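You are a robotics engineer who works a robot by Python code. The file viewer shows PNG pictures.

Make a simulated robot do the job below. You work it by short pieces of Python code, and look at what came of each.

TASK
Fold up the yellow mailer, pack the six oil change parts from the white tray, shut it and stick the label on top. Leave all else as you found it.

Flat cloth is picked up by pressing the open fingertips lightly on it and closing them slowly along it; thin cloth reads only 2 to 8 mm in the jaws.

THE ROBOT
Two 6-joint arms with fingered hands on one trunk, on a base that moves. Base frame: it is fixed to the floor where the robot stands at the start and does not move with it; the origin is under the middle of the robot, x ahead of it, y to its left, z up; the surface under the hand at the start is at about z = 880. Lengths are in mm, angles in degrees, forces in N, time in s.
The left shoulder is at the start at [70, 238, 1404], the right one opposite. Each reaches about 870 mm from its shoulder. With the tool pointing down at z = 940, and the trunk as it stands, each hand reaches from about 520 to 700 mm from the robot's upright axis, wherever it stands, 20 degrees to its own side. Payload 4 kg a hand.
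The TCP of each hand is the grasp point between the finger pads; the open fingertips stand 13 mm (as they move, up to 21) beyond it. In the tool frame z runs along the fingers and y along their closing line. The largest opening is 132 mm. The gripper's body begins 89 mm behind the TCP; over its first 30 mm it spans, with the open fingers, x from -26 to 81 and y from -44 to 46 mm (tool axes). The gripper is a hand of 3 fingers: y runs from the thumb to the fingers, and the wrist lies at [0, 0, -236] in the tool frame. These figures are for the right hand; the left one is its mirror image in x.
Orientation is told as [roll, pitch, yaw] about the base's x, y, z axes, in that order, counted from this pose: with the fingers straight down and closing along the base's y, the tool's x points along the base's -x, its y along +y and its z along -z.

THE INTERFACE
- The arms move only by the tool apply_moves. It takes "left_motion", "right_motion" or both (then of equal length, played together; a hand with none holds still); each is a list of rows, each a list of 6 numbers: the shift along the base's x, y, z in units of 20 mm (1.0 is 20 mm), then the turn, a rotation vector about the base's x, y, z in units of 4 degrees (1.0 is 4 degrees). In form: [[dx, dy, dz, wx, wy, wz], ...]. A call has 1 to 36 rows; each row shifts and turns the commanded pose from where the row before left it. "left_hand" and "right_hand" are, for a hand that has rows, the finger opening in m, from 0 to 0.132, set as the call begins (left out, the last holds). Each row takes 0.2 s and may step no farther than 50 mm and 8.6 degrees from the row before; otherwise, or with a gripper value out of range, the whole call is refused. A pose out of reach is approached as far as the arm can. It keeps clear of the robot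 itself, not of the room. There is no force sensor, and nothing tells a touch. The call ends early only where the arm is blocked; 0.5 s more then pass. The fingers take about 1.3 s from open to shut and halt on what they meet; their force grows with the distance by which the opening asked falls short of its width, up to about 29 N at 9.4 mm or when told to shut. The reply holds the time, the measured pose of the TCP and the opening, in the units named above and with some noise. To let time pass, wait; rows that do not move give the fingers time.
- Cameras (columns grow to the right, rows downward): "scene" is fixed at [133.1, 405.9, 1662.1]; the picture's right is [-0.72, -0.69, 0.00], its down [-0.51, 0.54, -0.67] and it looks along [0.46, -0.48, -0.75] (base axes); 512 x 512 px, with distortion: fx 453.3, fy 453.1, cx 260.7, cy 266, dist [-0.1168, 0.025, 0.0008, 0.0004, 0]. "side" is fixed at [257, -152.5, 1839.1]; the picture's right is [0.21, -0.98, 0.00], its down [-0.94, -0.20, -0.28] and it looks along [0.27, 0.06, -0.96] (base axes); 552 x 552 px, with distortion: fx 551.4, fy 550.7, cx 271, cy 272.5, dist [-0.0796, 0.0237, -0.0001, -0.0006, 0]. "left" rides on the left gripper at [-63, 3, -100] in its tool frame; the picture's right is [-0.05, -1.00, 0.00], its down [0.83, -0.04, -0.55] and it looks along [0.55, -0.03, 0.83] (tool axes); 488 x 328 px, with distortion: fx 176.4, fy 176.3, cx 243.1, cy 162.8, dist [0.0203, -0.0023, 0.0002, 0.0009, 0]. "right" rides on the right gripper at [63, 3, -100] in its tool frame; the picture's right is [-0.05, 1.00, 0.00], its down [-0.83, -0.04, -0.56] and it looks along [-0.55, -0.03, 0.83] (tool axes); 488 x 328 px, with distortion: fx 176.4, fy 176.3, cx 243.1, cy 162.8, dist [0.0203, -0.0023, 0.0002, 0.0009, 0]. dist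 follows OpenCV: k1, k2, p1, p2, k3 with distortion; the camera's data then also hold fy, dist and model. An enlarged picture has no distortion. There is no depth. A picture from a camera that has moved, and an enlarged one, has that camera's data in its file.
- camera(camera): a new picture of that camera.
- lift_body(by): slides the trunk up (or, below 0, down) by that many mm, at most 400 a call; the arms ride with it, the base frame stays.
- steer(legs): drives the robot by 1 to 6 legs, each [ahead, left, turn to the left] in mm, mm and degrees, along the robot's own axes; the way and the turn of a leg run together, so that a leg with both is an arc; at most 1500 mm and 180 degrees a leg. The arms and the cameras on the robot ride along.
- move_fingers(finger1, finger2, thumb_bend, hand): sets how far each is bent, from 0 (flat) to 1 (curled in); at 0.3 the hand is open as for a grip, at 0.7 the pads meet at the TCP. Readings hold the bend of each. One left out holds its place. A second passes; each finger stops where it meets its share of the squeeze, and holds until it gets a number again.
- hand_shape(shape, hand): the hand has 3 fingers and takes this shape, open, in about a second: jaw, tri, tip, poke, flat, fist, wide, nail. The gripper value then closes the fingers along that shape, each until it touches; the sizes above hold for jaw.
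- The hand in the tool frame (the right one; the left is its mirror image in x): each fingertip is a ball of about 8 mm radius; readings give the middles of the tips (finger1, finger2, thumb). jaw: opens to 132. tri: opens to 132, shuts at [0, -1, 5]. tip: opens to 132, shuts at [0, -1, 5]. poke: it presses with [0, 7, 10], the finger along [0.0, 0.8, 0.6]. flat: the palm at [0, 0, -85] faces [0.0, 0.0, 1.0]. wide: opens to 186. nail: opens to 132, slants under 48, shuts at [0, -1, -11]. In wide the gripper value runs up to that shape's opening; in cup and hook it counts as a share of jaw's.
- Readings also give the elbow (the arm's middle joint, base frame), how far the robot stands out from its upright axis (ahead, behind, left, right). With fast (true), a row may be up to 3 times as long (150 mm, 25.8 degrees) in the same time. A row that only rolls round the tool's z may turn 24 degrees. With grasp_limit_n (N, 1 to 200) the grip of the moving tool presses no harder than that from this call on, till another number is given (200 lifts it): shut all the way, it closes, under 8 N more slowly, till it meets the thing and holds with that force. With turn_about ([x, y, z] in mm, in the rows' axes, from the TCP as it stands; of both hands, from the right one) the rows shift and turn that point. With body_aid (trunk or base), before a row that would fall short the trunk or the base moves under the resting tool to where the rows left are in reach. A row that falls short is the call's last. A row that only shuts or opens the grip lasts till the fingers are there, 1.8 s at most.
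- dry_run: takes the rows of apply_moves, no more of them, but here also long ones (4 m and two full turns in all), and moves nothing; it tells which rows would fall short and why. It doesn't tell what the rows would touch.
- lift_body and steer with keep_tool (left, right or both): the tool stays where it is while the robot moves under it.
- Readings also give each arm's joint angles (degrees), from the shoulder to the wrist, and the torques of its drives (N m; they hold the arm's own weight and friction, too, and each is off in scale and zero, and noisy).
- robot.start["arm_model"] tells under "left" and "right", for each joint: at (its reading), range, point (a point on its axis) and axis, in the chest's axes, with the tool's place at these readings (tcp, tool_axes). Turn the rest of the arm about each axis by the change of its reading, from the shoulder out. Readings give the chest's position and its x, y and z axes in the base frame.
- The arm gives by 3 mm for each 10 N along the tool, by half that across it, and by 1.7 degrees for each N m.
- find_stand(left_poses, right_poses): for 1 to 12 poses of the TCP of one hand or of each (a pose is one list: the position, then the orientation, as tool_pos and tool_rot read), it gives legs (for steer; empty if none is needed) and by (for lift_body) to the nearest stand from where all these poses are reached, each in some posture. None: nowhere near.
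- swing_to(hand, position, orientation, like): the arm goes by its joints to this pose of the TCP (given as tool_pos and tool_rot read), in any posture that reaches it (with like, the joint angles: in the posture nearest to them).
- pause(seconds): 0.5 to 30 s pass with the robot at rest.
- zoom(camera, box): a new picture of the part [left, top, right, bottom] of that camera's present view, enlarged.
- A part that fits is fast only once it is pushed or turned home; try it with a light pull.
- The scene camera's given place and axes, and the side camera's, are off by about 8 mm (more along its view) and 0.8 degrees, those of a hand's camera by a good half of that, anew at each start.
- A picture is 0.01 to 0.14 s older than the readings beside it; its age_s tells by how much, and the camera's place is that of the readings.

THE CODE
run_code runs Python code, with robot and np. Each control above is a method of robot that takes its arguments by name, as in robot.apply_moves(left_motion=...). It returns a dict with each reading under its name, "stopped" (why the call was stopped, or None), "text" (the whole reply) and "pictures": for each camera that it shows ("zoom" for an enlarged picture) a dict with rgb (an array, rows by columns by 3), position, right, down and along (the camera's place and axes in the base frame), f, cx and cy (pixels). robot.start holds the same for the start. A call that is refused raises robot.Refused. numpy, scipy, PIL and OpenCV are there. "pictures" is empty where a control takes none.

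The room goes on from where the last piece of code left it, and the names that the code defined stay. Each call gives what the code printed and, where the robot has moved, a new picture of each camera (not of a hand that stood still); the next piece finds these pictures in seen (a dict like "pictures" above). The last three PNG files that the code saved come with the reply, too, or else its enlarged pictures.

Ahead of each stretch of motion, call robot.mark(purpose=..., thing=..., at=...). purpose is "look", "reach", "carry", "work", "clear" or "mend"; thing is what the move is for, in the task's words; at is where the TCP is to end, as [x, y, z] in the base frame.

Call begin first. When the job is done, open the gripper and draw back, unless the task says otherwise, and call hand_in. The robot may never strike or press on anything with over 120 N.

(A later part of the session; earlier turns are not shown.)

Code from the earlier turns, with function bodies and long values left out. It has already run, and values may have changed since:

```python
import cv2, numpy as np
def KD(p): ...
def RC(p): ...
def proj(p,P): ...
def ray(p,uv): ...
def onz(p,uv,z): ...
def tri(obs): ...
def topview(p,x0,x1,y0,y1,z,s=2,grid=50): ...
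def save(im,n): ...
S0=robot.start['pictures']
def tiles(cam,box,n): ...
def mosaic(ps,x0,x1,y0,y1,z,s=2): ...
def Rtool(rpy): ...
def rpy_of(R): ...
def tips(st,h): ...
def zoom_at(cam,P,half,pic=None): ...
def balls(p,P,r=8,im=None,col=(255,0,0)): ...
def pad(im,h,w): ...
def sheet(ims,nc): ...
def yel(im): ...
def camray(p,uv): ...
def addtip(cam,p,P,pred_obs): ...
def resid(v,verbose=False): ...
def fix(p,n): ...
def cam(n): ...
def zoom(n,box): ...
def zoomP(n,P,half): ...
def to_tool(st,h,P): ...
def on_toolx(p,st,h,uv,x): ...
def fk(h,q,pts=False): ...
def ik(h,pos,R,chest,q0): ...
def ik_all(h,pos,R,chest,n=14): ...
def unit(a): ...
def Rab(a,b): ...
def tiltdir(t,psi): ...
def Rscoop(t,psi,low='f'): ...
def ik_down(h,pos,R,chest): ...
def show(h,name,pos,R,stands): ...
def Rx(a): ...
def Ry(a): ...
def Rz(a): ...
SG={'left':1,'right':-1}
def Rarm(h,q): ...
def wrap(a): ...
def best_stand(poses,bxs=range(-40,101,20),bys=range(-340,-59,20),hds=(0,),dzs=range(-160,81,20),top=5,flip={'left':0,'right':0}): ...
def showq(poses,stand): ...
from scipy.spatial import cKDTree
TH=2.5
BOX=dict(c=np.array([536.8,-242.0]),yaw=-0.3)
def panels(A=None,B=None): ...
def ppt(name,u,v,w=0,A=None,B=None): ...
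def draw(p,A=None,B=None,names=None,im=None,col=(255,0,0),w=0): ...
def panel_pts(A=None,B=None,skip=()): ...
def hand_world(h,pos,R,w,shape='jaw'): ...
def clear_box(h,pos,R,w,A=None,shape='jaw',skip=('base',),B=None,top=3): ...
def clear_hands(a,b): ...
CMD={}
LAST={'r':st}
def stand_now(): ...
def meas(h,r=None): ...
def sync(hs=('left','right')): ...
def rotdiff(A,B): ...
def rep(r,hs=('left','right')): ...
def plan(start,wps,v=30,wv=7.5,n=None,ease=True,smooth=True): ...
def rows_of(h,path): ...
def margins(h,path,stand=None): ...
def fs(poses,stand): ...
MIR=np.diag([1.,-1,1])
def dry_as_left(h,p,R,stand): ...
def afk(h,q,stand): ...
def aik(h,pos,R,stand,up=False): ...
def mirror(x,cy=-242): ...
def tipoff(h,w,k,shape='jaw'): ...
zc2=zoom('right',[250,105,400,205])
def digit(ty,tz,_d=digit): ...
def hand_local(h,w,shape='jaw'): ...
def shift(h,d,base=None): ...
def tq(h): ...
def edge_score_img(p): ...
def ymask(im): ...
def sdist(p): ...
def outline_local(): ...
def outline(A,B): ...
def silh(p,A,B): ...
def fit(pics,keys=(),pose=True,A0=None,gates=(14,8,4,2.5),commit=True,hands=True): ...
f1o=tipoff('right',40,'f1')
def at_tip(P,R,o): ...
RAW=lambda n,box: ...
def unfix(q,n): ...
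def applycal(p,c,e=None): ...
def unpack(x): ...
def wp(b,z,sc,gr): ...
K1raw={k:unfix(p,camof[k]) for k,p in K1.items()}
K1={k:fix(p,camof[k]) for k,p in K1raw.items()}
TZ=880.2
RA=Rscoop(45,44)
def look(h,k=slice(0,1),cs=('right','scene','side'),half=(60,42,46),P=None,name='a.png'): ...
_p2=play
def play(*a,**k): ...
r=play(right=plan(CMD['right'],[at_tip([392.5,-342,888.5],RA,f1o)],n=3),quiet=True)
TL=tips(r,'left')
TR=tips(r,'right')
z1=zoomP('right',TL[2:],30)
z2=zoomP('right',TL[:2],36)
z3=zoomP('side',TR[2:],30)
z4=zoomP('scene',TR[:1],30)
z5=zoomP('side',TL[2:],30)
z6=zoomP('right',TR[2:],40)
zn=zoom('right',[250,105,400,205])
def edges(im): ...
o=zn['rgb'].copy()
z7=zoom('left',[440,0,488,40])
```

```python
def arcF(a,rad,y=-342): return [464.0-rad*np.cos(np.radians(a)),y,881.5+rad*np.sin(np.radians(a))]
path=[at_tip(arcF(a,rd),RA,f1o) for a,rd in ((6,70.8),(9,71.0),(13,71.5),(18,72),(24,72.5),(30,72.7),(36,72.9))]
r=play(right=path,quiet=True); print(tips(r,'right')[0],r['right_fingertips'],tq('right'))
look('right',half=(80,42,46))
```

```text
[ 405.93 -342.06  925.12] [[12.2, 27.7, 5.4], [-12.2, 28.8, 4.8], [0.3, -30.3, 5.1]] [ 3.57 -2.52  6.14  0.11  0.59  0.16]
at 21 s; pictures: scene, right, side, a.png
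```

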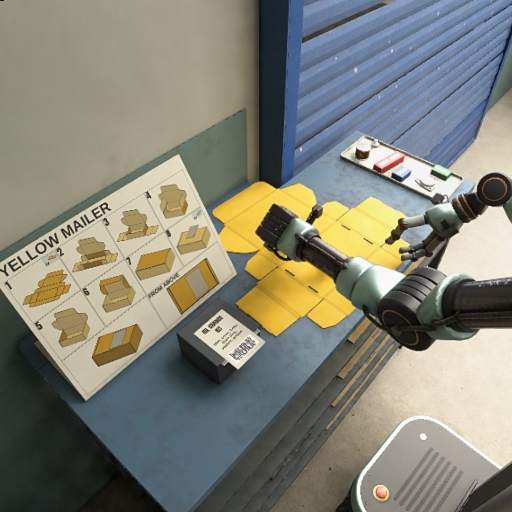

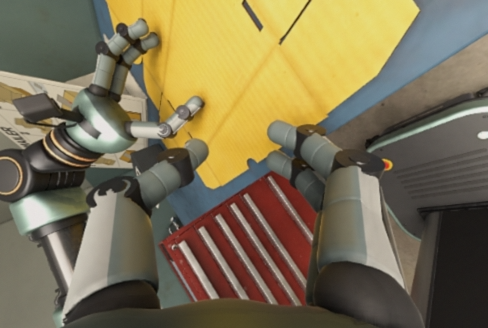

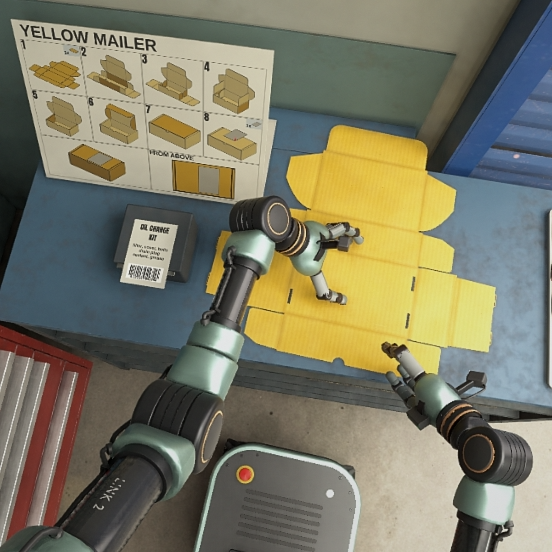

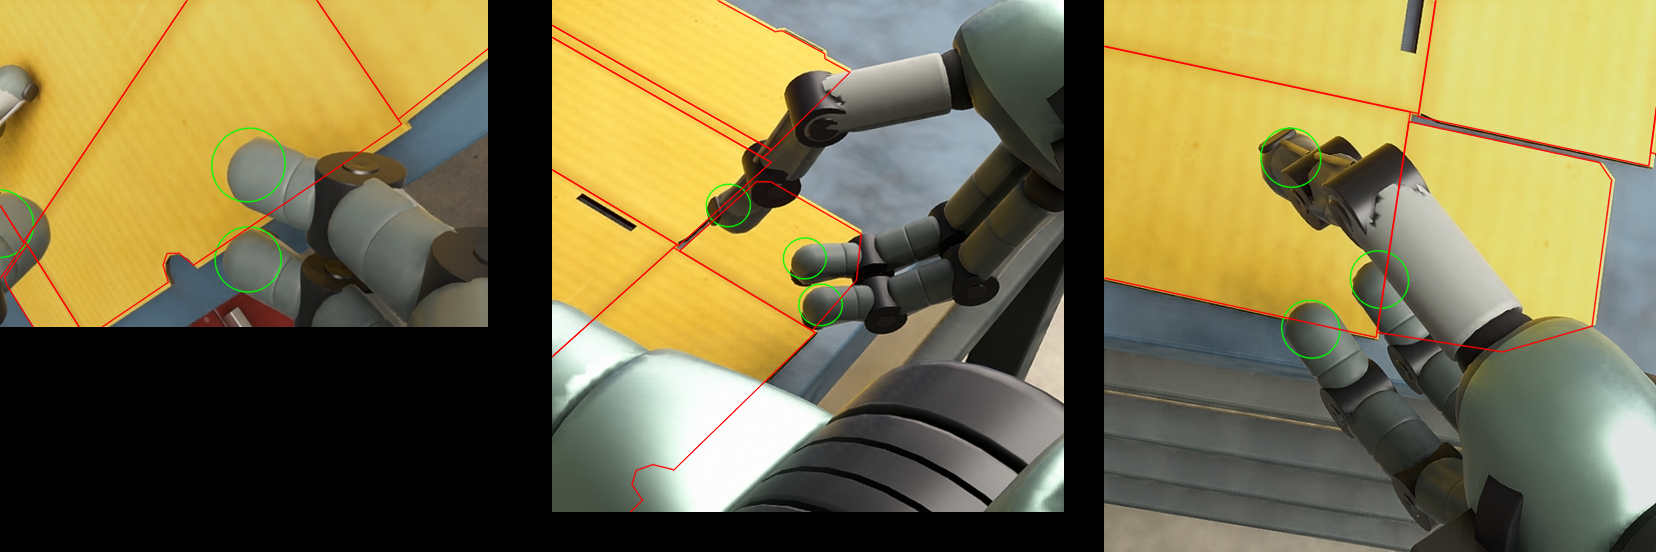

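```python
for t in (8,12,16,20): print(t,aik('right',[434.5,-394,890],Rscoop(t,90),stand_now())[0])
RN=Rscoop(13,90)
pr=plan(CMD['right'],[([434.5,-398,925],RN)],v=30)
print(margins('right',pr))
robot.mark(purpose='mend',thing='yellow mailer, front wall',at=[434.5,-398,925])
r=play(right=pr,quiet=True)
r=robot.hand_shape(shape='nail',hand='right'); rep(r); print(r['right_fingertips'])
```

```text
8 (array([   5.96,   -6.2 ,    0.  ,   95.53,    1.87, -101.41,   91.11]), 7.462426715238473)
12 (array([   5.9 ,   -3.27,    0.  ,   95.32,    8.92, -101.01,   92.16]), 13.994097885035018)
16 (array([   5.83,   -0.4 ,    0.  ,   94.78,   15.85, -100.17,   93.02]), 14.83135136848854)
20 (array([  5.75,   2.34,   0.  ,  93.9 ,  22.61, -98.97,  93.57]), 16.033820861986655)
(8.1, array([3., 2., 3., 4., 5., 5.]))
t 24.3 stopped None stand [ -13.9 -225.4    0.1   -1.2]
left [ 563.9 -224.1  900.7] w 96.1 q [ 30  -9  53  33 -79  -2]  err [0.9 1.9 4.5] rot [-0.1   0.22  0.08]
right [ 435.1 -398.   927.2] w 131.7 q [   7   -3  101   11 -107   93]  err [0.6 0.  2.2] rot [-0.1 -0.3  0.1]
[[11.5, 73.8, 5.9], [-12.2, 71.5, 6.0], [-0.1, -74.2, 4.6]]
at 24 s; pictures: scene, right, side
```

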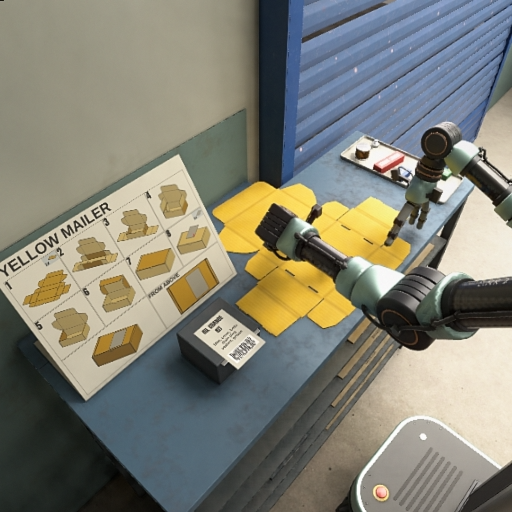

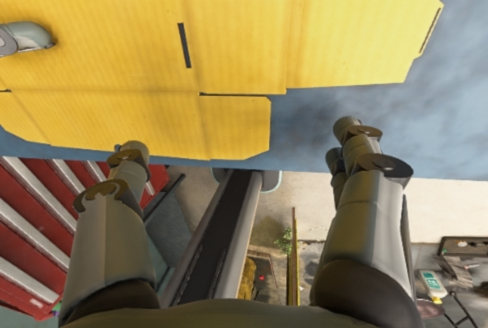

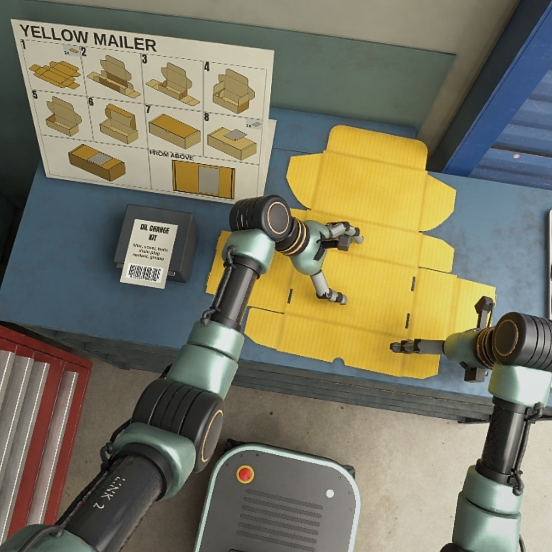

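```python
r=play(right=plan(CMD['right'],[([434.5,-398.5,899],RN)],n=5),rw=34,quiet=True); rep(r,('right',)); print(r['right_fingertips'],r['right_bend'],tips(r,'right'))
zb=zoom('right',[110,120,260,220]); zn=zoom('right',[240,110,390,210])
save(sheet([balls(zb,tips(r,'right')),balls(zn,tips(r,'right'))],2),'b.png')
look('right',k=slice(0,3),cs=('scene','side','left'),half=(36,40,60))
```

```text
t 25.8 stopped None stand [ -13.9 -225.4    0.1   -1.2]
right [ 435.5 -399.9  901.9] w 52.1 q [   6   -2   97   11 -103   92]  err [ 1.  -1.4  2.9] rot [-0.1 -0.2  0.1]
[[11.9, 27.9, -10.4], [-12.1, 29.0, -9.4], [0.1, -40.5, 0.2]] [0.62, 0.62, 0.43] [[ 447.44 -429.4   905.85]
 [ 423.44 -430.29  904.55]
 [ 435.5  -360.38  910.75]]
at 26 s; pictures: scene, right, side, b.png, a.png
```

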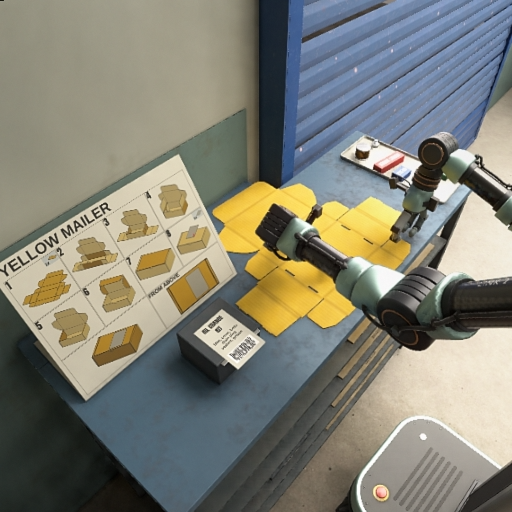

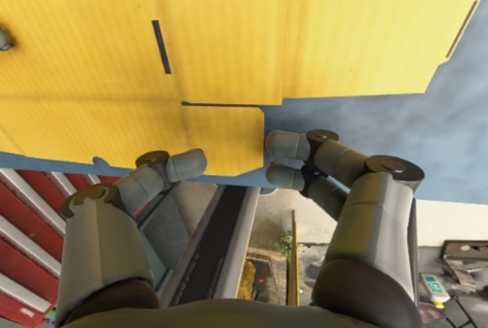

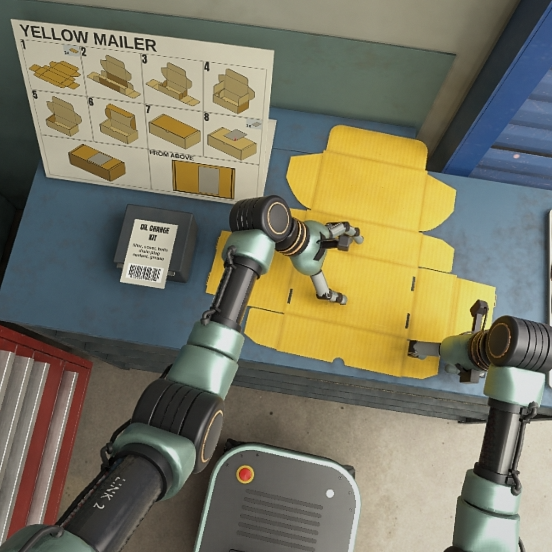

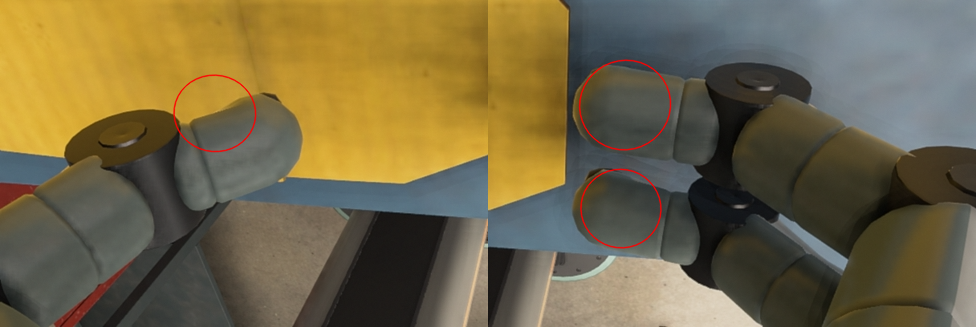

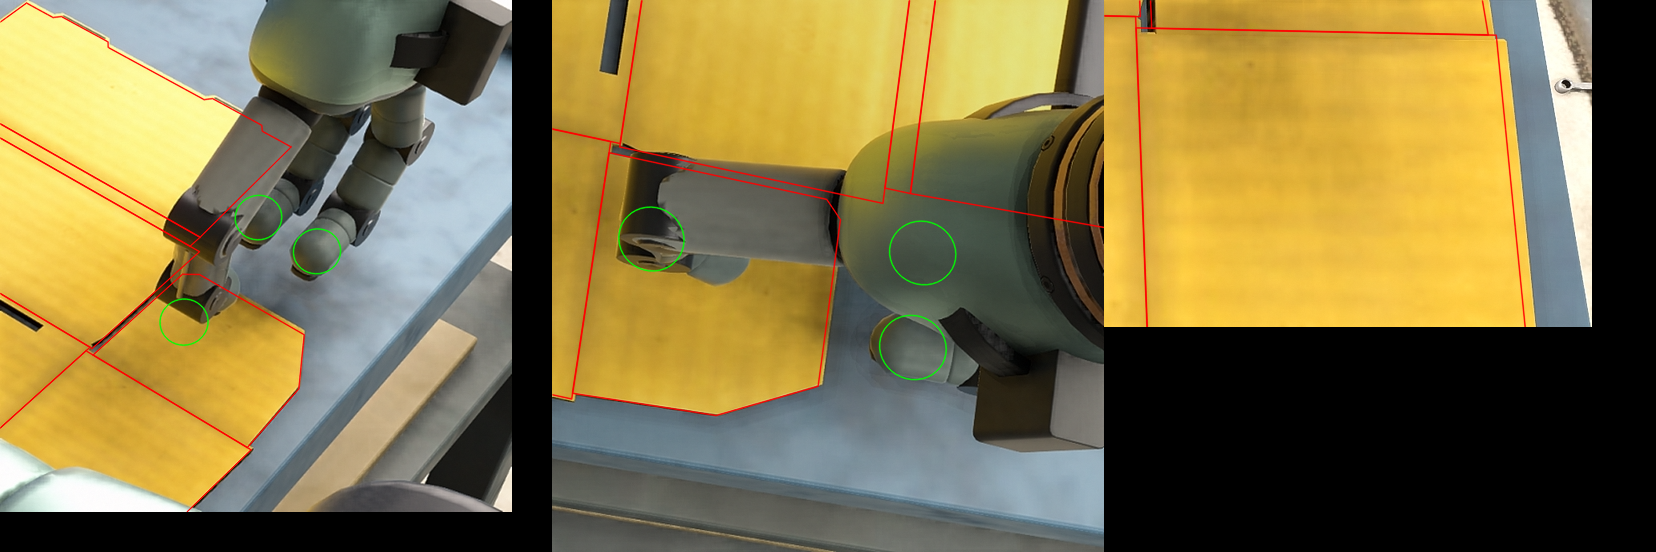

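```python
print(on_toolx(zn,r,'right',[(267,80),(478,163)],22), on_toolx(zn,r,'right',[(130,103),(88,100)],12),on_toolx(zb,r,'right',[(122,133)],10),on_toolx(zb,r,'right',[(255,140),(272,94)],0))
CMD['right']=(CMD['right'][0]+np.array([0.6,-0.3,1.6]),CMD['right'][1])
fo=np.array([0,25.5,-10.3])
def st_r(h='right'):
    r=LAST['r']; p,R=meas(h); print('err',(p-CMD[h][0]).round(1),'tips',r[h+'_fingertips'],'w',r[h+'_width'],'world',tips(r,h).round(1).tolist(),'tq',tq(h))
r=play(right=plan(CMD['right'],[at_tip([434.5,-423,892.5],RN,fo)],n=3),quiet=True); st_r()
zfree=zoom('right',[240,110,340,177])
r=play(right=plan(CMD['right'],[at_tip([434.5,-423,889.0],RN,fo)],n=1),quiet=True); st_r()
def defl(ref,h='right',box=[240,110,340,177]):
    zn=zoom(h,box); o=zn['rgb'].copy(); o[edges(ref['rgb'])>0]=(255,0,0); return o
save(defl(zfree),'b.png')
look('right',k=slice(0,2),cs=('scene','side'),half=(30,36))
```

```text
[[ 22.    44.51 -23.51]
 [ 22.    59.73 -47.76]] [[12.   26.95 -9.73]
 [12.   19.58 -7.85]] [[ 10.   -46.62 -22.39]] [[  0.   -29.31 -10.63]
 [  0.   -30.31   7.76]]
err [ 1.9 -1.   1.1] tips [[12.4, 24.3, -11.0], [-12.5, 25.6, -10.6], [0.0, -26.9, -11.5]] w 34.3 world [[448.8, -423.0, 894.6], [423.9, -424.1, 893.8], [436.3, -373.2, 906.6]] tq [ 9.91 -0.78  6.17  0.05  0.08  0.13]
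err [-0.6 -0.5  0.8] tips [[12.4, 24.3, -11.0], [-12.5, 25.6, -10.6], [0.0, -26.9, -11.5]] w 34.3 world [[446.3, -422.4, 890.9], [421.4, -423.6, 890.0], [433.8, -372.6, 902.7]] tq [10.36 -0.38  5.85  0.1   0.19  0.14]
at 28 s; pictures: scene, right, side, b.png, a.png
```

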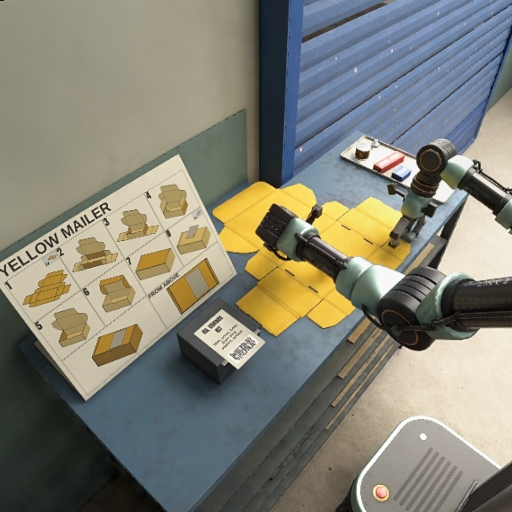

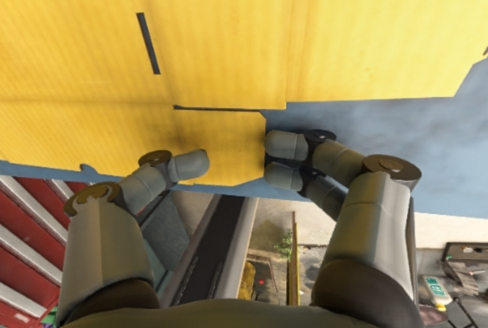

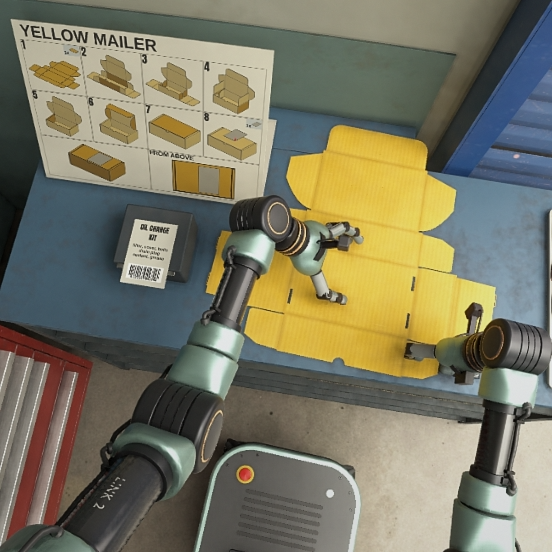

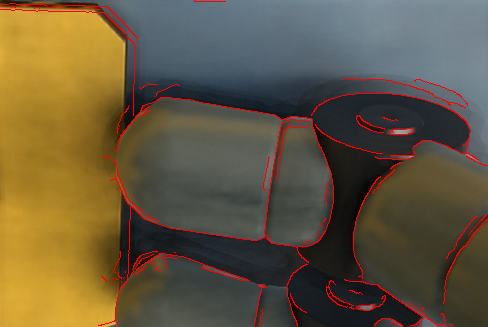

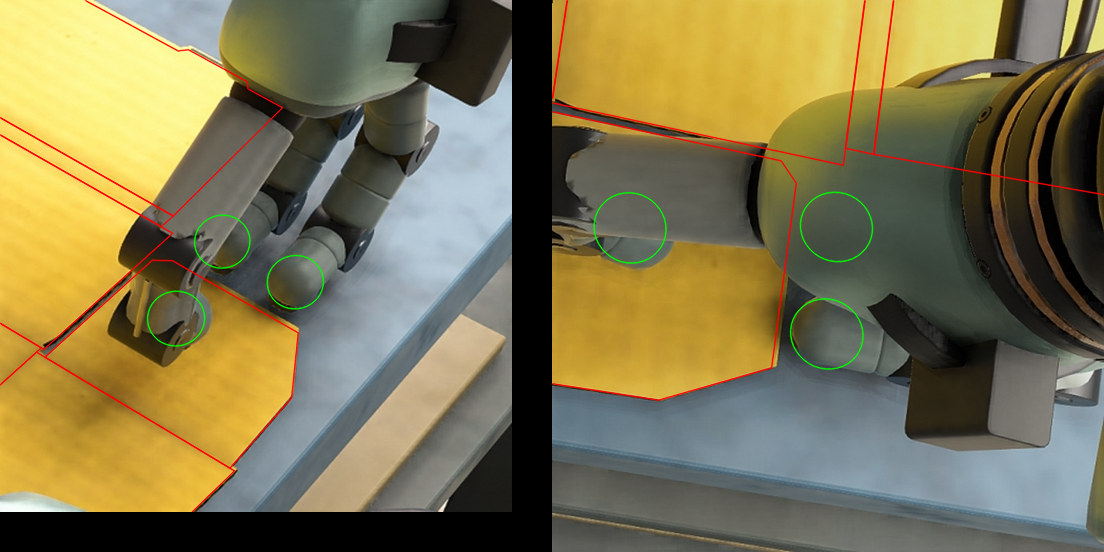

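```python
RN=Rscoop(5.5,90); fo=np.array([0,25.3,-10.8])
r=play(right=plan(CMD['right'],[at_tip([434.5,-422,889.5],RN,fo),at_tip([434.5,-421.5,887.3],RN,fo)],n=3),quiet=True); st_r()
save(defl(zfree),'b.png')
look('right',k=slice(0,2),cs=('scene','side'),half=(30,36))
```

```text
err [-0.9 -1.  -0.2] tips [[12.4, 25.0, -11.7], [-11.8, 23.9, -10.8], [0.6, -25.8, -12.0]] w 34.4 world [[446.0, -422.3, 888.1], [421.8, -421.2, 887.1], [434.1, -371.8, 893.3]] tq [ 9.74 -2.66  4.85 -0.09  0.01  0.2 ]
at 29 s; pictures: scene, right, side, b.png, a.png
```

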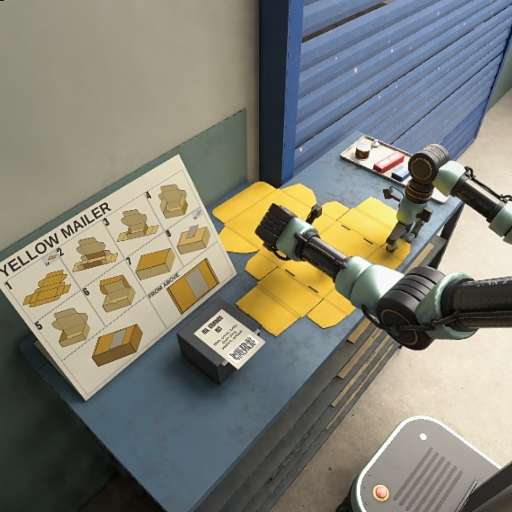

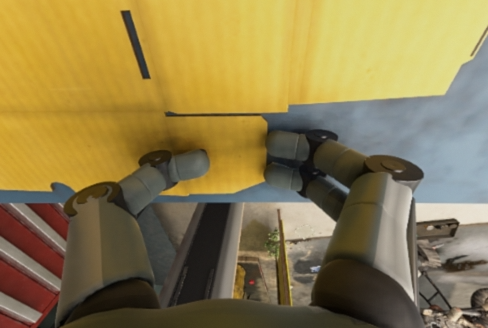

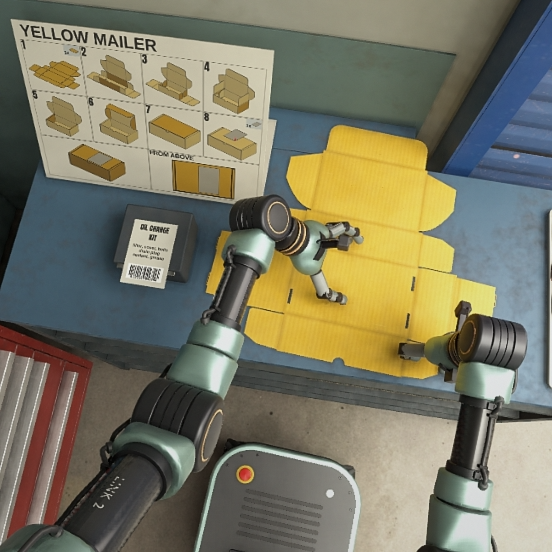

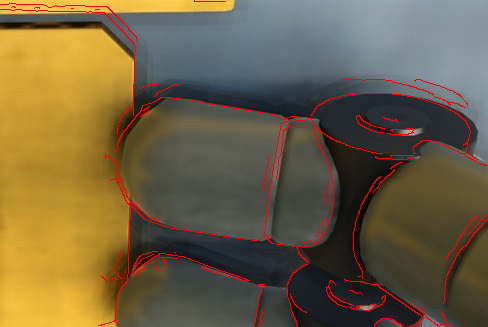

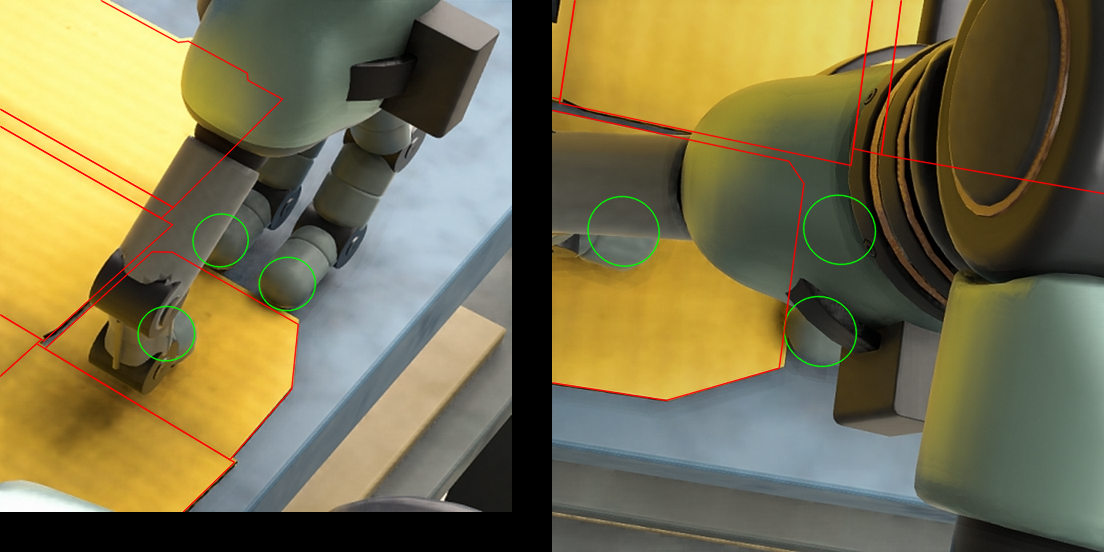

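```python
robot.mark(purpose='work',thing='yellow mailer: lift the front ear',at=at_tip([434.5,-415,887.3],RN,fo)[0].tolist())
zs0=zoomP('scene',[[434,-405,885]],30); zl0=cam('left')
r=play(right=plan(CMD['right'],[at_tip([434.5,-415.5,887.3],RN,fo)],n=3),quiet=True); st_r()
save(defl(zfree),'b.png')
zs1=zoomP('scene',[[434,-405,885]],30); o=zs1['rgb'].copy(); o[edges(zs0['rgb'])>0]=(255,0,0)
save(sheet([zs1['rgb'],o],2),'a.png')
```

```text
err [ 0.3 -2.9  1.3] tips [[12.4, 27.2, -10.3], [-12.1, 27.3, -10.0], [0.6, -25.8, -12.0]] w 35.2 world [[447.1, -420.2, 888.2], [422.6, -420.3, 887.7], [435.3, -367.6, 894.5]] tq [ 8.88 -6.53  3.62  0.7   0.36  0.04]
at 30 s; pictures: scene, right, side, b.png, a.png
```

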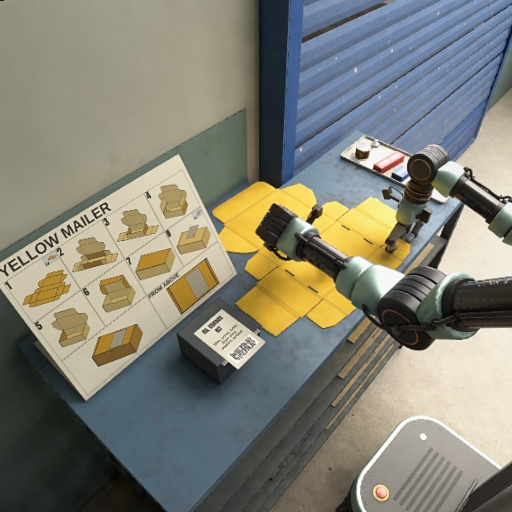

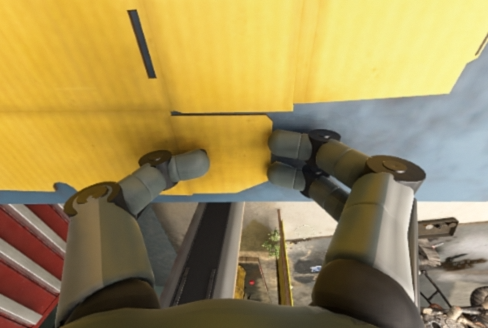

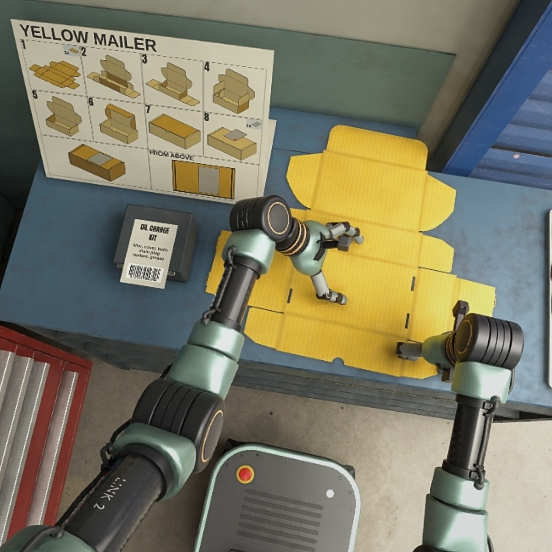

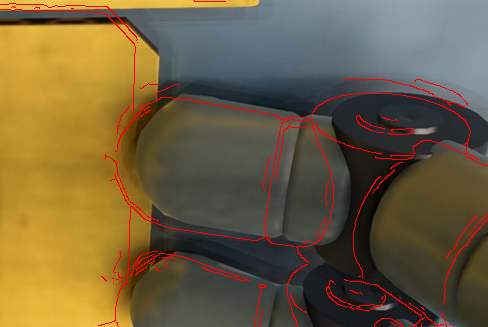

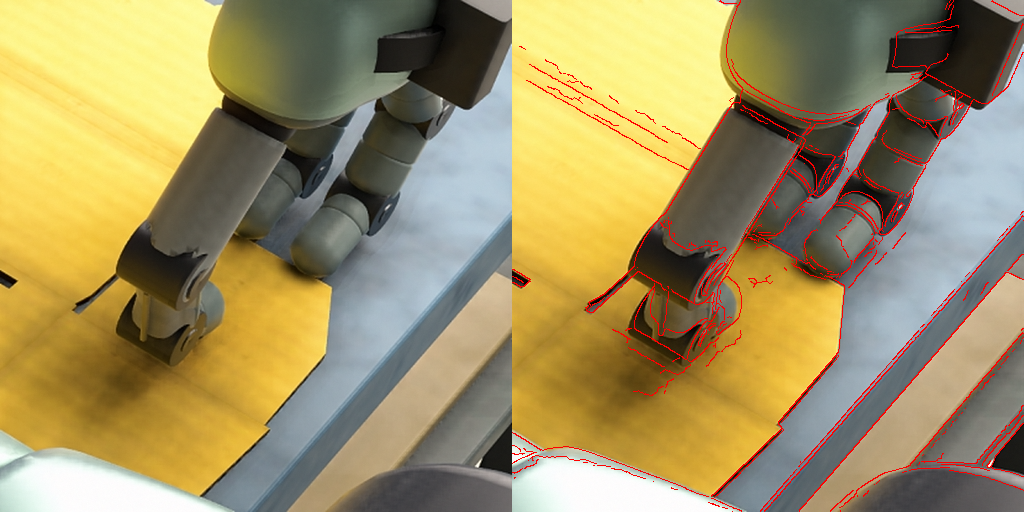

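```python
def arcE(a,rad,x=434.5): return [x,-353.2-rad*np.cos(np.radians(a)),881.5+rad*np.sin(np.radians(a))]
path=[at_tip(arcE(a,rd),RN,fo) for a,rd in ((7,63.3),(9,63.6),(12,64),(16,64.4),(21,64.8))]
r=play(right=path,quiet=True); st_r()
save(defl(zfree),'b.png')
zs1=zoomP('scene',[[434,-405,895]],30); o=zs1['rgb'].copy()
save(sheet([draw(zs1)],1),'a.png')
```

```text
err [ 3.8  1.8 -0.3] tips [[12.2, 21.9, -11.2], [-11.9, 24.2, -10.7], [0.6, -25.8, -12.0]] w 32.7 world [[450.5, -408.6, 905.2], [426.4, -410.8, 904.4], [438.8, -361.2, 910.5]] tq [10.23 -3.69  6.62 -0.13  0.01  0.06]
at 32 s; pictures: scene, right, side, b.png, a.png
```

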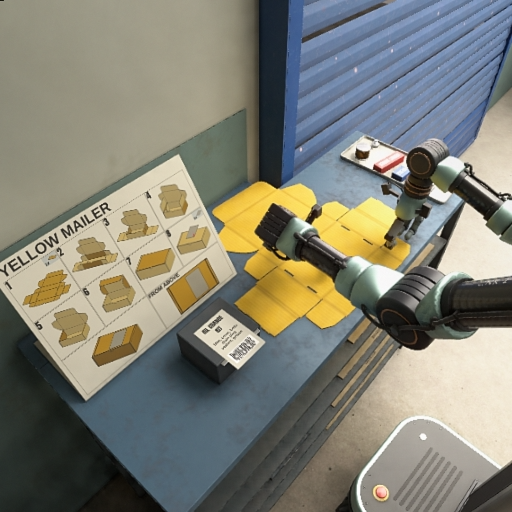

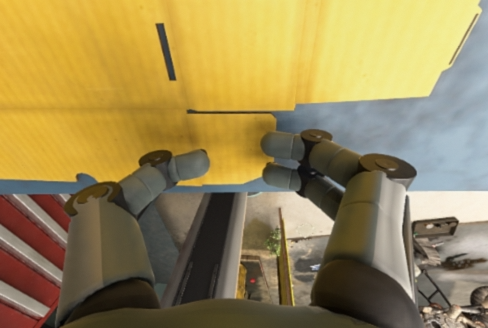

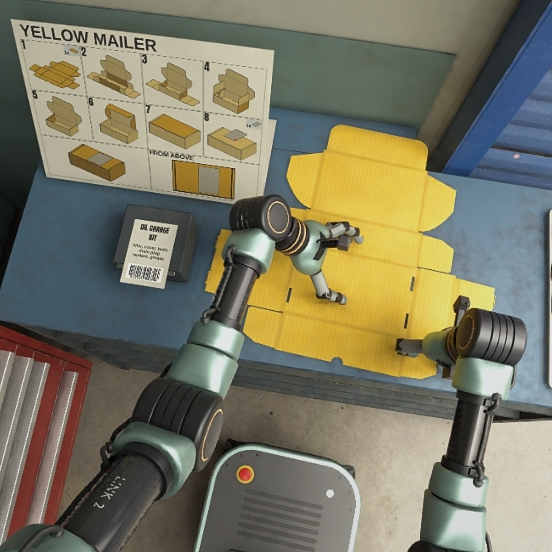

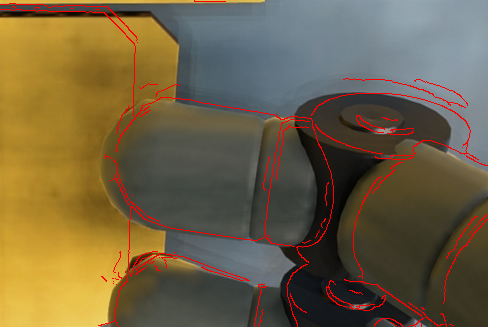

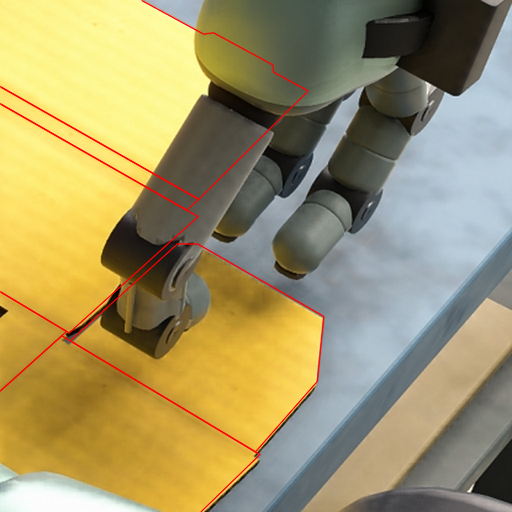

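```python
zs=zoom('side',[190,110,510,430]); zc=zoom('scene',[200,150,420,370]); fit([zs,zc])
pe=[]
tv=topview(zoom('side',[120,300,400,440]),340,410,-330,60,TZ,3,0).astype(float)
save(topview(zoom('side',[120,290,400,440]),340,420,-330,60,TZ,3,20),'a.png')
tv0=topview(fix(S0['side'],'side'),340,420,-620,200,TZ,1.5,20); save(tv0,'b.png')
sc=fix(K1raw['lab_s'],'scene'); sd=K1['lab_side']
for a,b in (((115,209),(177,147)),((258,87),(392,179)),((482,252),(324,494)),((341,393),(102,460)),((243,25),(466,118)),((27,210),(139,72))): print(tri([(sc,a),(sd,b)]))
```

```text
box [ 531.58 -240.44   -0.63] {} n 809 rms 0.91
(array([555.64, 152.99, 956.92]), array([0.11, 0.11]))
(array([560.15,  77.25, 955.23]), array([0.27, 0.27]))
(array([446.27,  70.73, 955.22]), array([0.37, 0.37]))
(array([441.94, 146.89, 955.27]), array([0.3, 0.3]))
(array([589.15,  58.8 , 951.22]), array([0.14, 0.14]))
(array([580.96, 174.95, 953.46]), array([0.02, 0.02]))
at 32 s; pictures: a.png, b.png
```

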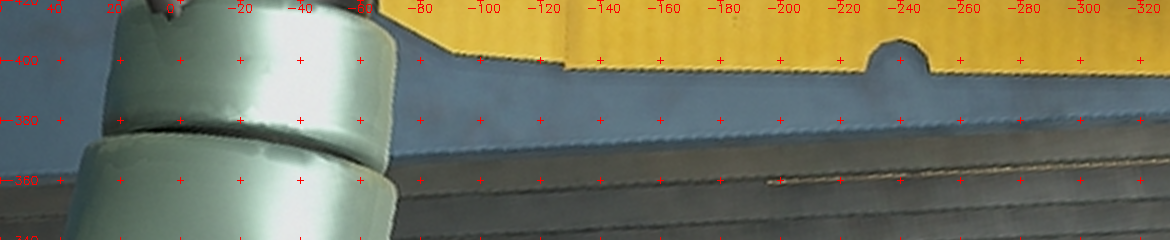

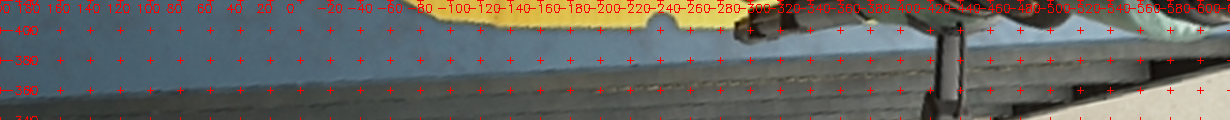

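```python
EDGE_YAW=3.15
def edge_x(y): return 379.3-(y+240)*np.tan(np.radians(EDGE_YAW))
_panels=panels
def panels(A=None,B=None):
    B=B or BOX; out=_panels(A,B); s=B.get('tip',0)
    if s:
        piv=np.array([edge_x(B['c'][1]),B['c'][1],TZ]); Q=Rz(EDGE_YAW)@Ry(-s)@Rz(-EDGE_YAW)
        out={n:(Q@R,piv+Q@(t-piv),poly) for n,(R,t,poly) in out.items()}
    return out
BT=dict(c=np.array([420.,-240.]),yaw=EDGE_YAW)
def bw(p,B=None): B=B or BOX; return Rz(B['yaw'])@np.array(p,float)+np.r_[B['c'],TZ]
def bR(R,B=None): B=B or BOX; return Rz(B['yaw'])@R
class Scn:
    def __init__(s,A=None,B=None,skip=()):
        s.P,s.N=panel_pts(A,B,skip); s.T=cKDTree(s.P)
    def d(s,h,pos,R,w,ex=(),shape='jaw',names=False):
        C,r,N=hand_world(h,pos,R,w,shape); d,i=s.T.query(C); d=d-r-TH/2
        dz=C[:,2]-r-TZ; dx=edge_x(C[:,1])-C[:,0]
        dt=np.where(dx<0,dz,np.where(C[:,2]>TZ,np.hypot(dx,C[:,2]-TZ)-r,dx-r))
        k=~np.isin(N,ex); dd=np.where(k,d,99)
        if names:
            j=dd.argmin(); m=dt.argmin(); return (f'{N[j]}-{s.N[i[j]]}',round(float(dd[j]),1),f'{N[m]}-table',round(float(dt[m]),1))
        return min(dd.min(),dt.min())
def Rtp(t,psi,roll): return Rscoop(t,psi)@Rz(roll)
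STAND=(-100,-245,EDGE_YAW,0)
states=[(dict(B=0),{**BT,'tip':25}),(dict(B=60),BT),(dict(B=90),BT),(dict(B=112),BT)]
SC=[Scn(A,B) for A,B in states]
res={}
for dig,w in (('f1',132),('f2',132),('th',132),('f1',60),('f2',60),('th',60),('f1',20),('f2',20),('th',20),('f1',0),('f2',0),('th',0)):
    o=tipoff('right',w,dig); row=[]
    for (A,B),sc in zip(states,SC):
        P=ppt('B',52,-98,-9.9,A,B); best=[]
        for t in range(40,86,9):
            for psi in range(60,131,10):
                for roll in range(-180,180,20):
                    R=bR(Rtp(t,psi,roll),BT); d=sc.d('right',P-R@o,R,w,ex=(dig+'tip',))
                    best.append((round(min(d,4),1),-abs(t-55)-abs(psi-85),t,psi,roll))
        best.sort(reverse=True); res[dig,w,A['B']]=best; row.append(best[0][:1]+best[0][2:]+(sum(b[0]>0.5 for b in best),))
    print(dig,w,[tuple(map(float,x)) for x in row])
```

```text
f1 132 [(-0.0, 85.0, 130.0, -80.0, 0.0), (4.0, 85.0, 130.0, -80.0, 7.0), (4.0, 58.0, 90.0, 100.0, 34.0), (4.0, 58.0, 90.0, 100.0, 72.0)]
f2 132 [(0.4, 76.0, 130.0, 80.0, 0.0), (4.0, 67.0, 110.0, 80.0, 46.0), (4.0, 58.0, 90.0, 80.0, 143.0), (4.0, 58.0, 90.0, 60.0, 216.0)]
th 132 [(4.0, 85.0, 130.0, -100.0, 14.0), (4.0, 67.0, 110.0, -100.0, 47.0), (4.0, 58.0, 90.0, -80.0, 170.0), (4.0, 58.0, 90.0, -80.0, 270.0)]
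f1 60 [(4.0, 85.0, 100.0, -40.0, 22.0), (4.0, 67.0, 100.0, -80.0, 39.0), (4.0, 58.0, 90.0, -100.0, 39.0), (4.0, 49.0, 110.0, -120.0, 41.0)]
f2 60 [(4.0, 85.0, 100.0, 0.0, 7.0), (4.0, 76.0, 100.0, -20.0, 25.0), (4.0, 76.0, 90.0, -60.0, 74.0), (4.0, 49.0, 90.0, -20.0, 110.0)]
th 60 [(4.0, 67.0, 110.0, 140.0, 53.0), (4.0, 58.0, 100.0, 140.0, 58.0), (4.0, 58.0, 90.0, 80.0, 93.0), (4.0, 58.0, 90.0, 80.0, 112.0)]
f1 20 [(4.0, 85.0, 90.0, -40.0, 23.0), (4.0, 58.0, 90.0, -80.0, 29.0), (4.0, 58.0, 90.0, -120.0, 52.0), (4.0, 67.0, 90.0, -120.0, 81.0)]
f2 20 [(4.0, 85.0, 90.0, 0.0, 12.0), (4.0, 76.0, 90.0, -40.0, 21.0), (4.0, 67.0, 90.0, -60.0, 63.0), (4.0, 67.0, 90.0, -80.0, 89.0)]
th 20 [(4.0, 67.0, 100.0, 140.0, 69.0), (4.0, 58.0, 90.0, 140.0, 63.0), (4.0, 58.0, 90.0, 80.0, 58.0), (4.0, 58.0, 90.0, 80.0, 70.0)]
f1 0 [(4.0, 85.0, 120.0, -100.0, 4.0), (4.0, 58.0, 130.0, -120.0, 13.0), (4.0, 49.0, 100.0, -160.0, 44.0), (4.0, 49.0, 90.0, -180.0, 81.0)]
f2 0 [(-3.3, 85.0, 120.0, -20.0, 0.0), (4.0, 76.0, 110.0, 20.0, 14.0), (4.0, 58.0, 110.0, 0.0, 50.0), (4.0, 58.0, 100.0, -20.0, 79.0)]
th 0 [(2.4, 49.0, 90.0, -40.0, 10.0), (2.1, 58.0, 70.0, -80.0, 11.0), (2.1, 85.0, 60.0, -100.0, 4.0), (1.5, 85.0, 60.0, -120.0, 11.0)]
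at 32 s; pictures: none, as the robot has not moved
```

```python
def in_panel(name,u,v,w,Rl,o,A=None,B=None):
    R,t,_=panels(A,B)[name]; Rw=R@Rl; return (t+R@np.array([u,v,w],float)-Rw@o,Rw)
def Rstraddle(e,g,side=-1):
    e,g=np.radians([e,g]); d=np.array([np.cos(e)*np.sin(g),side*np.cos(e)*np.cos(g),np.sin(e)]); return Rab(-d,[0,0,-1])
for w in (24,36,50):
    o=(tipoff('right',w,'f1')+tipoff('right',w,'f2'))/2
    for e in (8,14,20,26):
        for g in (15,30,40):
            Rl=Rstraddle(e,g); out=[]
            for (A,B),sc in zip(states,SC):
                p,R=in_panel('B',45,-101,-9.9,Rl,o,A,B); out.append(sc.d('right',p,R,w,ex=('f1tip','f2tip'),names=True))
            if min(x[1] for x in out)>-3: print(w,e,g,out[0],out[-1])
```

```text
24 8 15 ('f2-BR', 5.0, 'f2-table', 30.5) ('f2-BR', 5.0, 'th-table', 16.2)
24 8 30 ('cam-DR', 1.7, 'f2-table', 33.0) ('cam-DR', 1.7, 'th-table', 18.3)
24 8 40 ('palm-DR', -2.9, 'f2-table', 34.7) ('palm-DR', -2.9, 'thtip-table', 19.4)
24 14 15 ('f2-BR', -2.4, 'f2-table', 32.5) ('f2-BR', -2.4, 'th-table', 14.5)
24 14 30 ('f2-BR', 4.3, 'f2-table', 35.2) ('f2-BR', 4.3, 'th-table', 15.1)
24 20 30 ('f2-BR', -1.4, 'f2-table', 37.5) ('f2-BR', -1.4, 'th-table', 12.2)
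36 8 15 ('f2-BR', 1.2, 'f2-table', 31.1) ('f2-BR', 1.2, 'th-table', 11.7)
36 8 30 ('f2-BR', 7.0, 'f2-table', 33.6) ('f2-BR', 7.0, 'th-table', 13.5)
36 8 40 ('palm-DR', -2.4, 'f2-table', 35.4) ('palm-DR', -2.4, 'thtip-table', 13.9)
36 14 30 ('f2-BR', 1.6, 'f2-table', 35.9) ('f2-BR', 1.6, 'th-table', 9.9)
50 8 30 ('f2-BR', 3.7, 'f2-table', 34.9) ('f2-BR', 3.7, 'th-table', 8.3)
50 14 30 ('f2-BR', -1.9, 'f2-table', 37.2) ('f2-BR', -1.9, 'th-table', 4.1)
at 32 s; pictures: none, as the robot has not moved
```

```python
wB=30; oB=(tipoff('right',wB,'f1')+tipoff('right',wB,'f2'))/2; RlB=Rstraddle(13,25)
PB=[('right',)+in_panel('B',45,-101,-9.9,RlB,oB,A,B) for A,B in states]
def bpose(h,p,R,B=BT): return (h,bw(p,B),bR(R,B))
def bmirror(x,B=BT):
    h,p,R=x; Q=Rz(B['yaw'])@MIR@Rz(-B['yaw']); c=np.r_[B['c'],0]
    return ('left' if h=='right' else 'right',Q@(np.array(p)-c)+c,Q@R@np.diag([-1,1,1]))
PL=[bpose('left',[-20,20,19],Rscoop(42,-75)@Rz(90)),bpose('left',[5,20,19],Rscoop(40,-90)@Rz(90))]
PA=[bpose('right',[-120,-75,12],Rscoop(45,52)),bpose('right',[-45,-75,80],Rscoop(45,52))]
PC=[bpose('right',[0,-155,28],Rtp(50,90,-90)),bpose('right',[0,-115,28],Rtp(50,90,-90))]
PD=[bpose('right',[-50,-155,12],Rscoop(45,45)),bpose('right',[0,-108,35],Rscoop(20,90)),bpose('right',[0,-90,120],Rscoop(35,90))]
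kw=dict(bxs=range(-160,-19,10),bys=range(-270,-199,10),dzs=range(-140,61,20),hds=(EDGE_YAW,),top=6)
print(best_stand(PB+PL+PA+PC+PD,**kw))
print(best_stand(PB+PL+PA+PC+PD+[bmirror(x) for x in PL[1:]+PC+PD],**kw))
showq(PB+PL+PA+PC+PD,(-80,-240,EDGE_YAW,-40))
```

```text
[(-5.0, -30, -270, 3.15, 0), (-5.7, -20, -270, 3.15, 0), (-5.8, -40, -270, 3.15, -20), (-6.5, -20, -270, 3.15, 20), (-6.8, -30, -270, 3.15, -20), (-6.9, -50, -270, 3.15, -40)]
[(-5.0, -30, -270, 3.15, 0), (-5.7, -20, -270, 3.15, 0), (-5.8, -40, -270, 3.15, -20), (-6.5, -20, -270, 3.15, 20), (-6.8, -30, -270, 3.15, -20), (-6.9, -50, -270, 3.15, -40)]
right [ 516. -335.  958.] [  56    9   11   64 -104   34] -17.3
right [ 502. -336.  927.] [ 35  10  44  69 -92  14] 13.0
right [ 478. -337.  926.] [ 16  13  69  78 -79  -5] 35.5
right [ 462. -338.  918.] [  8  13  74  88 -70 -31] 36.2
left [ 399. -221.  899.] [  4 -16  94  24 -87  16] -18.0
left [ 424. -220.  899.] [ 17 -13  79  27 -93   6] -10.7
right [ 304. -321.  892.] [-25  -1 120  36 -68 122] 21.7
right [ 379. -317.  960.] [-10  -1 120  34 -81 131] 21.7
right [ 429. -395.  908.] [ 16  17  75  66 -94  -2] 20.5
right [ 426. -355.  908.] [ 16  12  77  62 -94   1] 20.9
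right [ 379. -398.  892.] [-16  16 112  46 -61 134] 32.5
right [ 426. -348.  915.] [  17   -3   92   17 -107   96] 7.9
right [ 425. -330. 1000.] [  20    3   98   41 -112  107] 2.9
at 32 s; pictures: none, as the robot has not moved
```

```python
PL=[bpose('left',[-20,28,19],Rscoop(52,-90)@Rz(90)),bpose('left',[5,28,19],Rscoop(52,-90)@Rz(90))]
RlB0=Rstraddle(10,17)
PB=[('right',)+in_panel('B',45,-103,-9.9,Rl,oB,A,B) for (A,B),Rl in zip(states,(RlB0,RlB,RlB,RlB))]
PD[2]=bpose('right',[0,-90,110],Rscoop(35,90))
print(best_stand(PB+PL+PA+PC+PD,**kw))
print(best_stand(PB+PL+PA+PC+PD+[bmirror(x) for x in PL[1:]+PC+PD],**kw))
showq(PB+PL+PA+PC+PD+[bmirror(x) for x in PL[1:]+PC+PD],(-60,-262,EDGE_YAW,0))
```

```text
[(4.0, -20, -250, 3.15, -20), (3.6, -20, -240, 3.15, -20), (2.1, -30, -240, 3.15, -40), (2.0, -40, -250, 3.15, -40), (1.8, -20, -240, 3.15, -40), (1.6, -30, -250, 3.15, -40)]
[(-2.6, -20, -260, 3.15, 0), (-3.0, -40, -260, 3.15, -20), (-3.5, -30, -260, 3.15, -20), (-3.6, -70, -260, 3.15, -80), (-3.8, -50, -260, 3.15, -40), (-4.0, -80, -260, 3.15, -100)]
right [ 516. -338.  958.] [ 50   8  11  72 -99  31] -16.6
right [ 502. -338.  927.] [ 33   8  41  68 -88  10] 10.9
right [ 478. -339.  926.] [ 14  10  66  77 -77 -11] 32.5
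right [ 462. -340.  918.] [  6  10  69  87 -68 -37] 32.8
left [ 398. -213.  899.] [  9  -4  78  48 -87  -2] 12.7
left [ 423. -212.  899.] [ 13  -4  72  49 -86  -3] 12.7
right [ 304. -321.  892.] [-28  -7 114  34 -63 114] 6.7
right [ 379. -317.  960.] [-15  -7 117  30 -76 124] 5.6
right [ 429. -395.  908.] [ 13  14  73  63 -91  -5] 24.2
right [ 426. -355.  908.] [ 12   9  75  58 -90  -3] 24.8
right [ 379. -398.  892.] [-19   9 107  43 -57 127] 32.2
right [ 426. -348.  915.] [  12   -7   90   13 -101   94] 4.3
right [ 425. -330.  990.] [  14   -1   97   36 -107  102] 8.2
right [ 427. -268.  899.] [ 13  -2  72  50 -86  -3] 16.1
left [411. -85. 908.] [ 13  12  74  62 -91  -4] 24.4
left [ 414. -125.  908.] [ 12   7  76  57 -90  -3] 24.9
left [362. -88. 892.] [-19   7 108  41 -58 127] 29.8
left [ 414. -132.  915.] [  12   -9   90   12 -101   94] -0.0
left [ 415. -150.  990.] [  14   -3   97   34 -107  102] 8.1
at 32 s; pictures: none, as the robot has not moved
```

```python
s0=stand_now()
def drag_pose(h,B,dz=0,back=0,w=96):
    s=SG[h]; R=bR(Ry(3.5)@Rab([0,0,-1],[1,0,0]),B); o=(tipoff(h,w,'f1')+tipoff(h,w,'f2'))/2
    return (bw([62.2+5.6+back,s*218,8.0+dz],B)-R@o,R)
for dz in (0,-25):
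    print('trunk',dz); showq(PB+PL+PA+PC+PD+[(h,)+drag_pose(h,B) for h in SG for B in (BOX,BT)],(s0[0],s0[1],s0[2],dz))
for h in SG: print(tips(LAST['r'],h), drag_pose(h,BOX)[0]+hand_local(h,96)[0][[16,33,50],:3]@drag_pose(h,BOX)[1].T)
```

```text
trunk 0
right [ 516. -338.  958.] [  48    9   11   70 -102   28] -5.0
right [ 502. -338.  927.] [ 24   9  54  69 -93  13] 22.3
right [ 478. -339.  926.] [  8  12  73  78 -79 -10] 34.7
right [ 462. -340.  918.] [  1  12  75  89 -71 -38] 35.3
left [ 398. -213.  899.] [ -2  -7  90  45 -86   0] 6.9
left [ 423. -212.  899.] [  2  -6  85  46 -86   0] 8.3
right [ 304. -321.  892.] [-35  -1 118  41 -61 111] 21.4
right [ 379. -317.  960.] [-21  -2 122  35 -76 123] 17.9
right [ 429. -395.  908.] [  7  16  80  66 -93  -6] 22.2
right [ 426. -355.  908.] [  6  11  82  61 -93  -4] 22.3
right [ 379. -398.  892.] [-25  15 111  49 -55 125] 33.0
right [ 426. -348.  915.] [   6   -6   98   14 -104   91] 7.5
right [ 425. -330.  990.] [   8    1  105   38 -110  101] 5.3
left [546. -23. 896.] [ 30  -4  63  -4 -97   1] 18.3
left [420. -22. 896.] [   6   -6   97   -6 -106    2] 7.0
right [ 541. -459.  896.] [ 29   0  65   0 -98   1] 17.4
right [ 444. -457.  896.] [  10   -1   92   -1 -106   -3] 9.4
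trunk -25
right [ 516. -338.  958.] [  43    9   24   73 -104   37] 2.2
right [ 502. -338.  927.] [ 23  10  61  70 -95  18] 20.4
right [ 478. -339.  926.] [  7  13  79  78 -80  -6] 34.6
right [ 462. -340.  918.] [ -1  13  81  88 -71 -32] 36.3
left [ 398. -213.  899.] [ -3  -7  95  45 -90   3] 5.5
left [ 423. -212.  899.] [  2  -7  90  45 -89   4] 7.2
right [ 304. -321.  892.] [-36  -1 123  39 -65 114] 20.8
right [ 379. -317.  960.] [-21  -3 126  34 -80 125] 17.2
right [ 429. -395.  908.] [  7  17  84  67 -95  -2] 20.4
right [ 426. -355.  908.] [  6  12  87  62 -95   0] 20.1
right [ 379. -398.  892.] [-25  17 116  48 -57 129] 28.2
right [ 426. -348.  915.] [   6   -7  102   14 -109   92] 6.3
right [ 425. -330.  990.] [   9    1  108   39 -113  104] 1.9
left [546. -23. 896.] [  30   -5   67   -4 -101    1] 13.8
left [420. -22. 896.] [   7   -7  100   -7 -111    2] 4.4
right [ 541. -459.  896.] [  29    0   69    0 -102    1] 12.9
right [ 444. -457.  896.] [  11   -1   96   -1 -110   -3] 5.0
[[ 619.93 -236.4   907.03]
 [ 621.1  -218.04  891.92]
 [ 508.19 -226.22  893.26]] [[601.64 -35.2  888.2 ]
 [601.91 -11.2  888.2 ]
 [488.99 -21.95 895.1 ]]
[[ 450.47 -408.57  905.19]
 [ 426.37 -410.81  904.39]
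 [ 438.85 -361.17  910.52]] [[ 597.1  -447.17  888.2 ]
 [ 596.84 -471.17  888.2 ]
 [ 484.19 -457.93  895.1 ]]
at 32 s; pictures: none, as the robot has not moved
```

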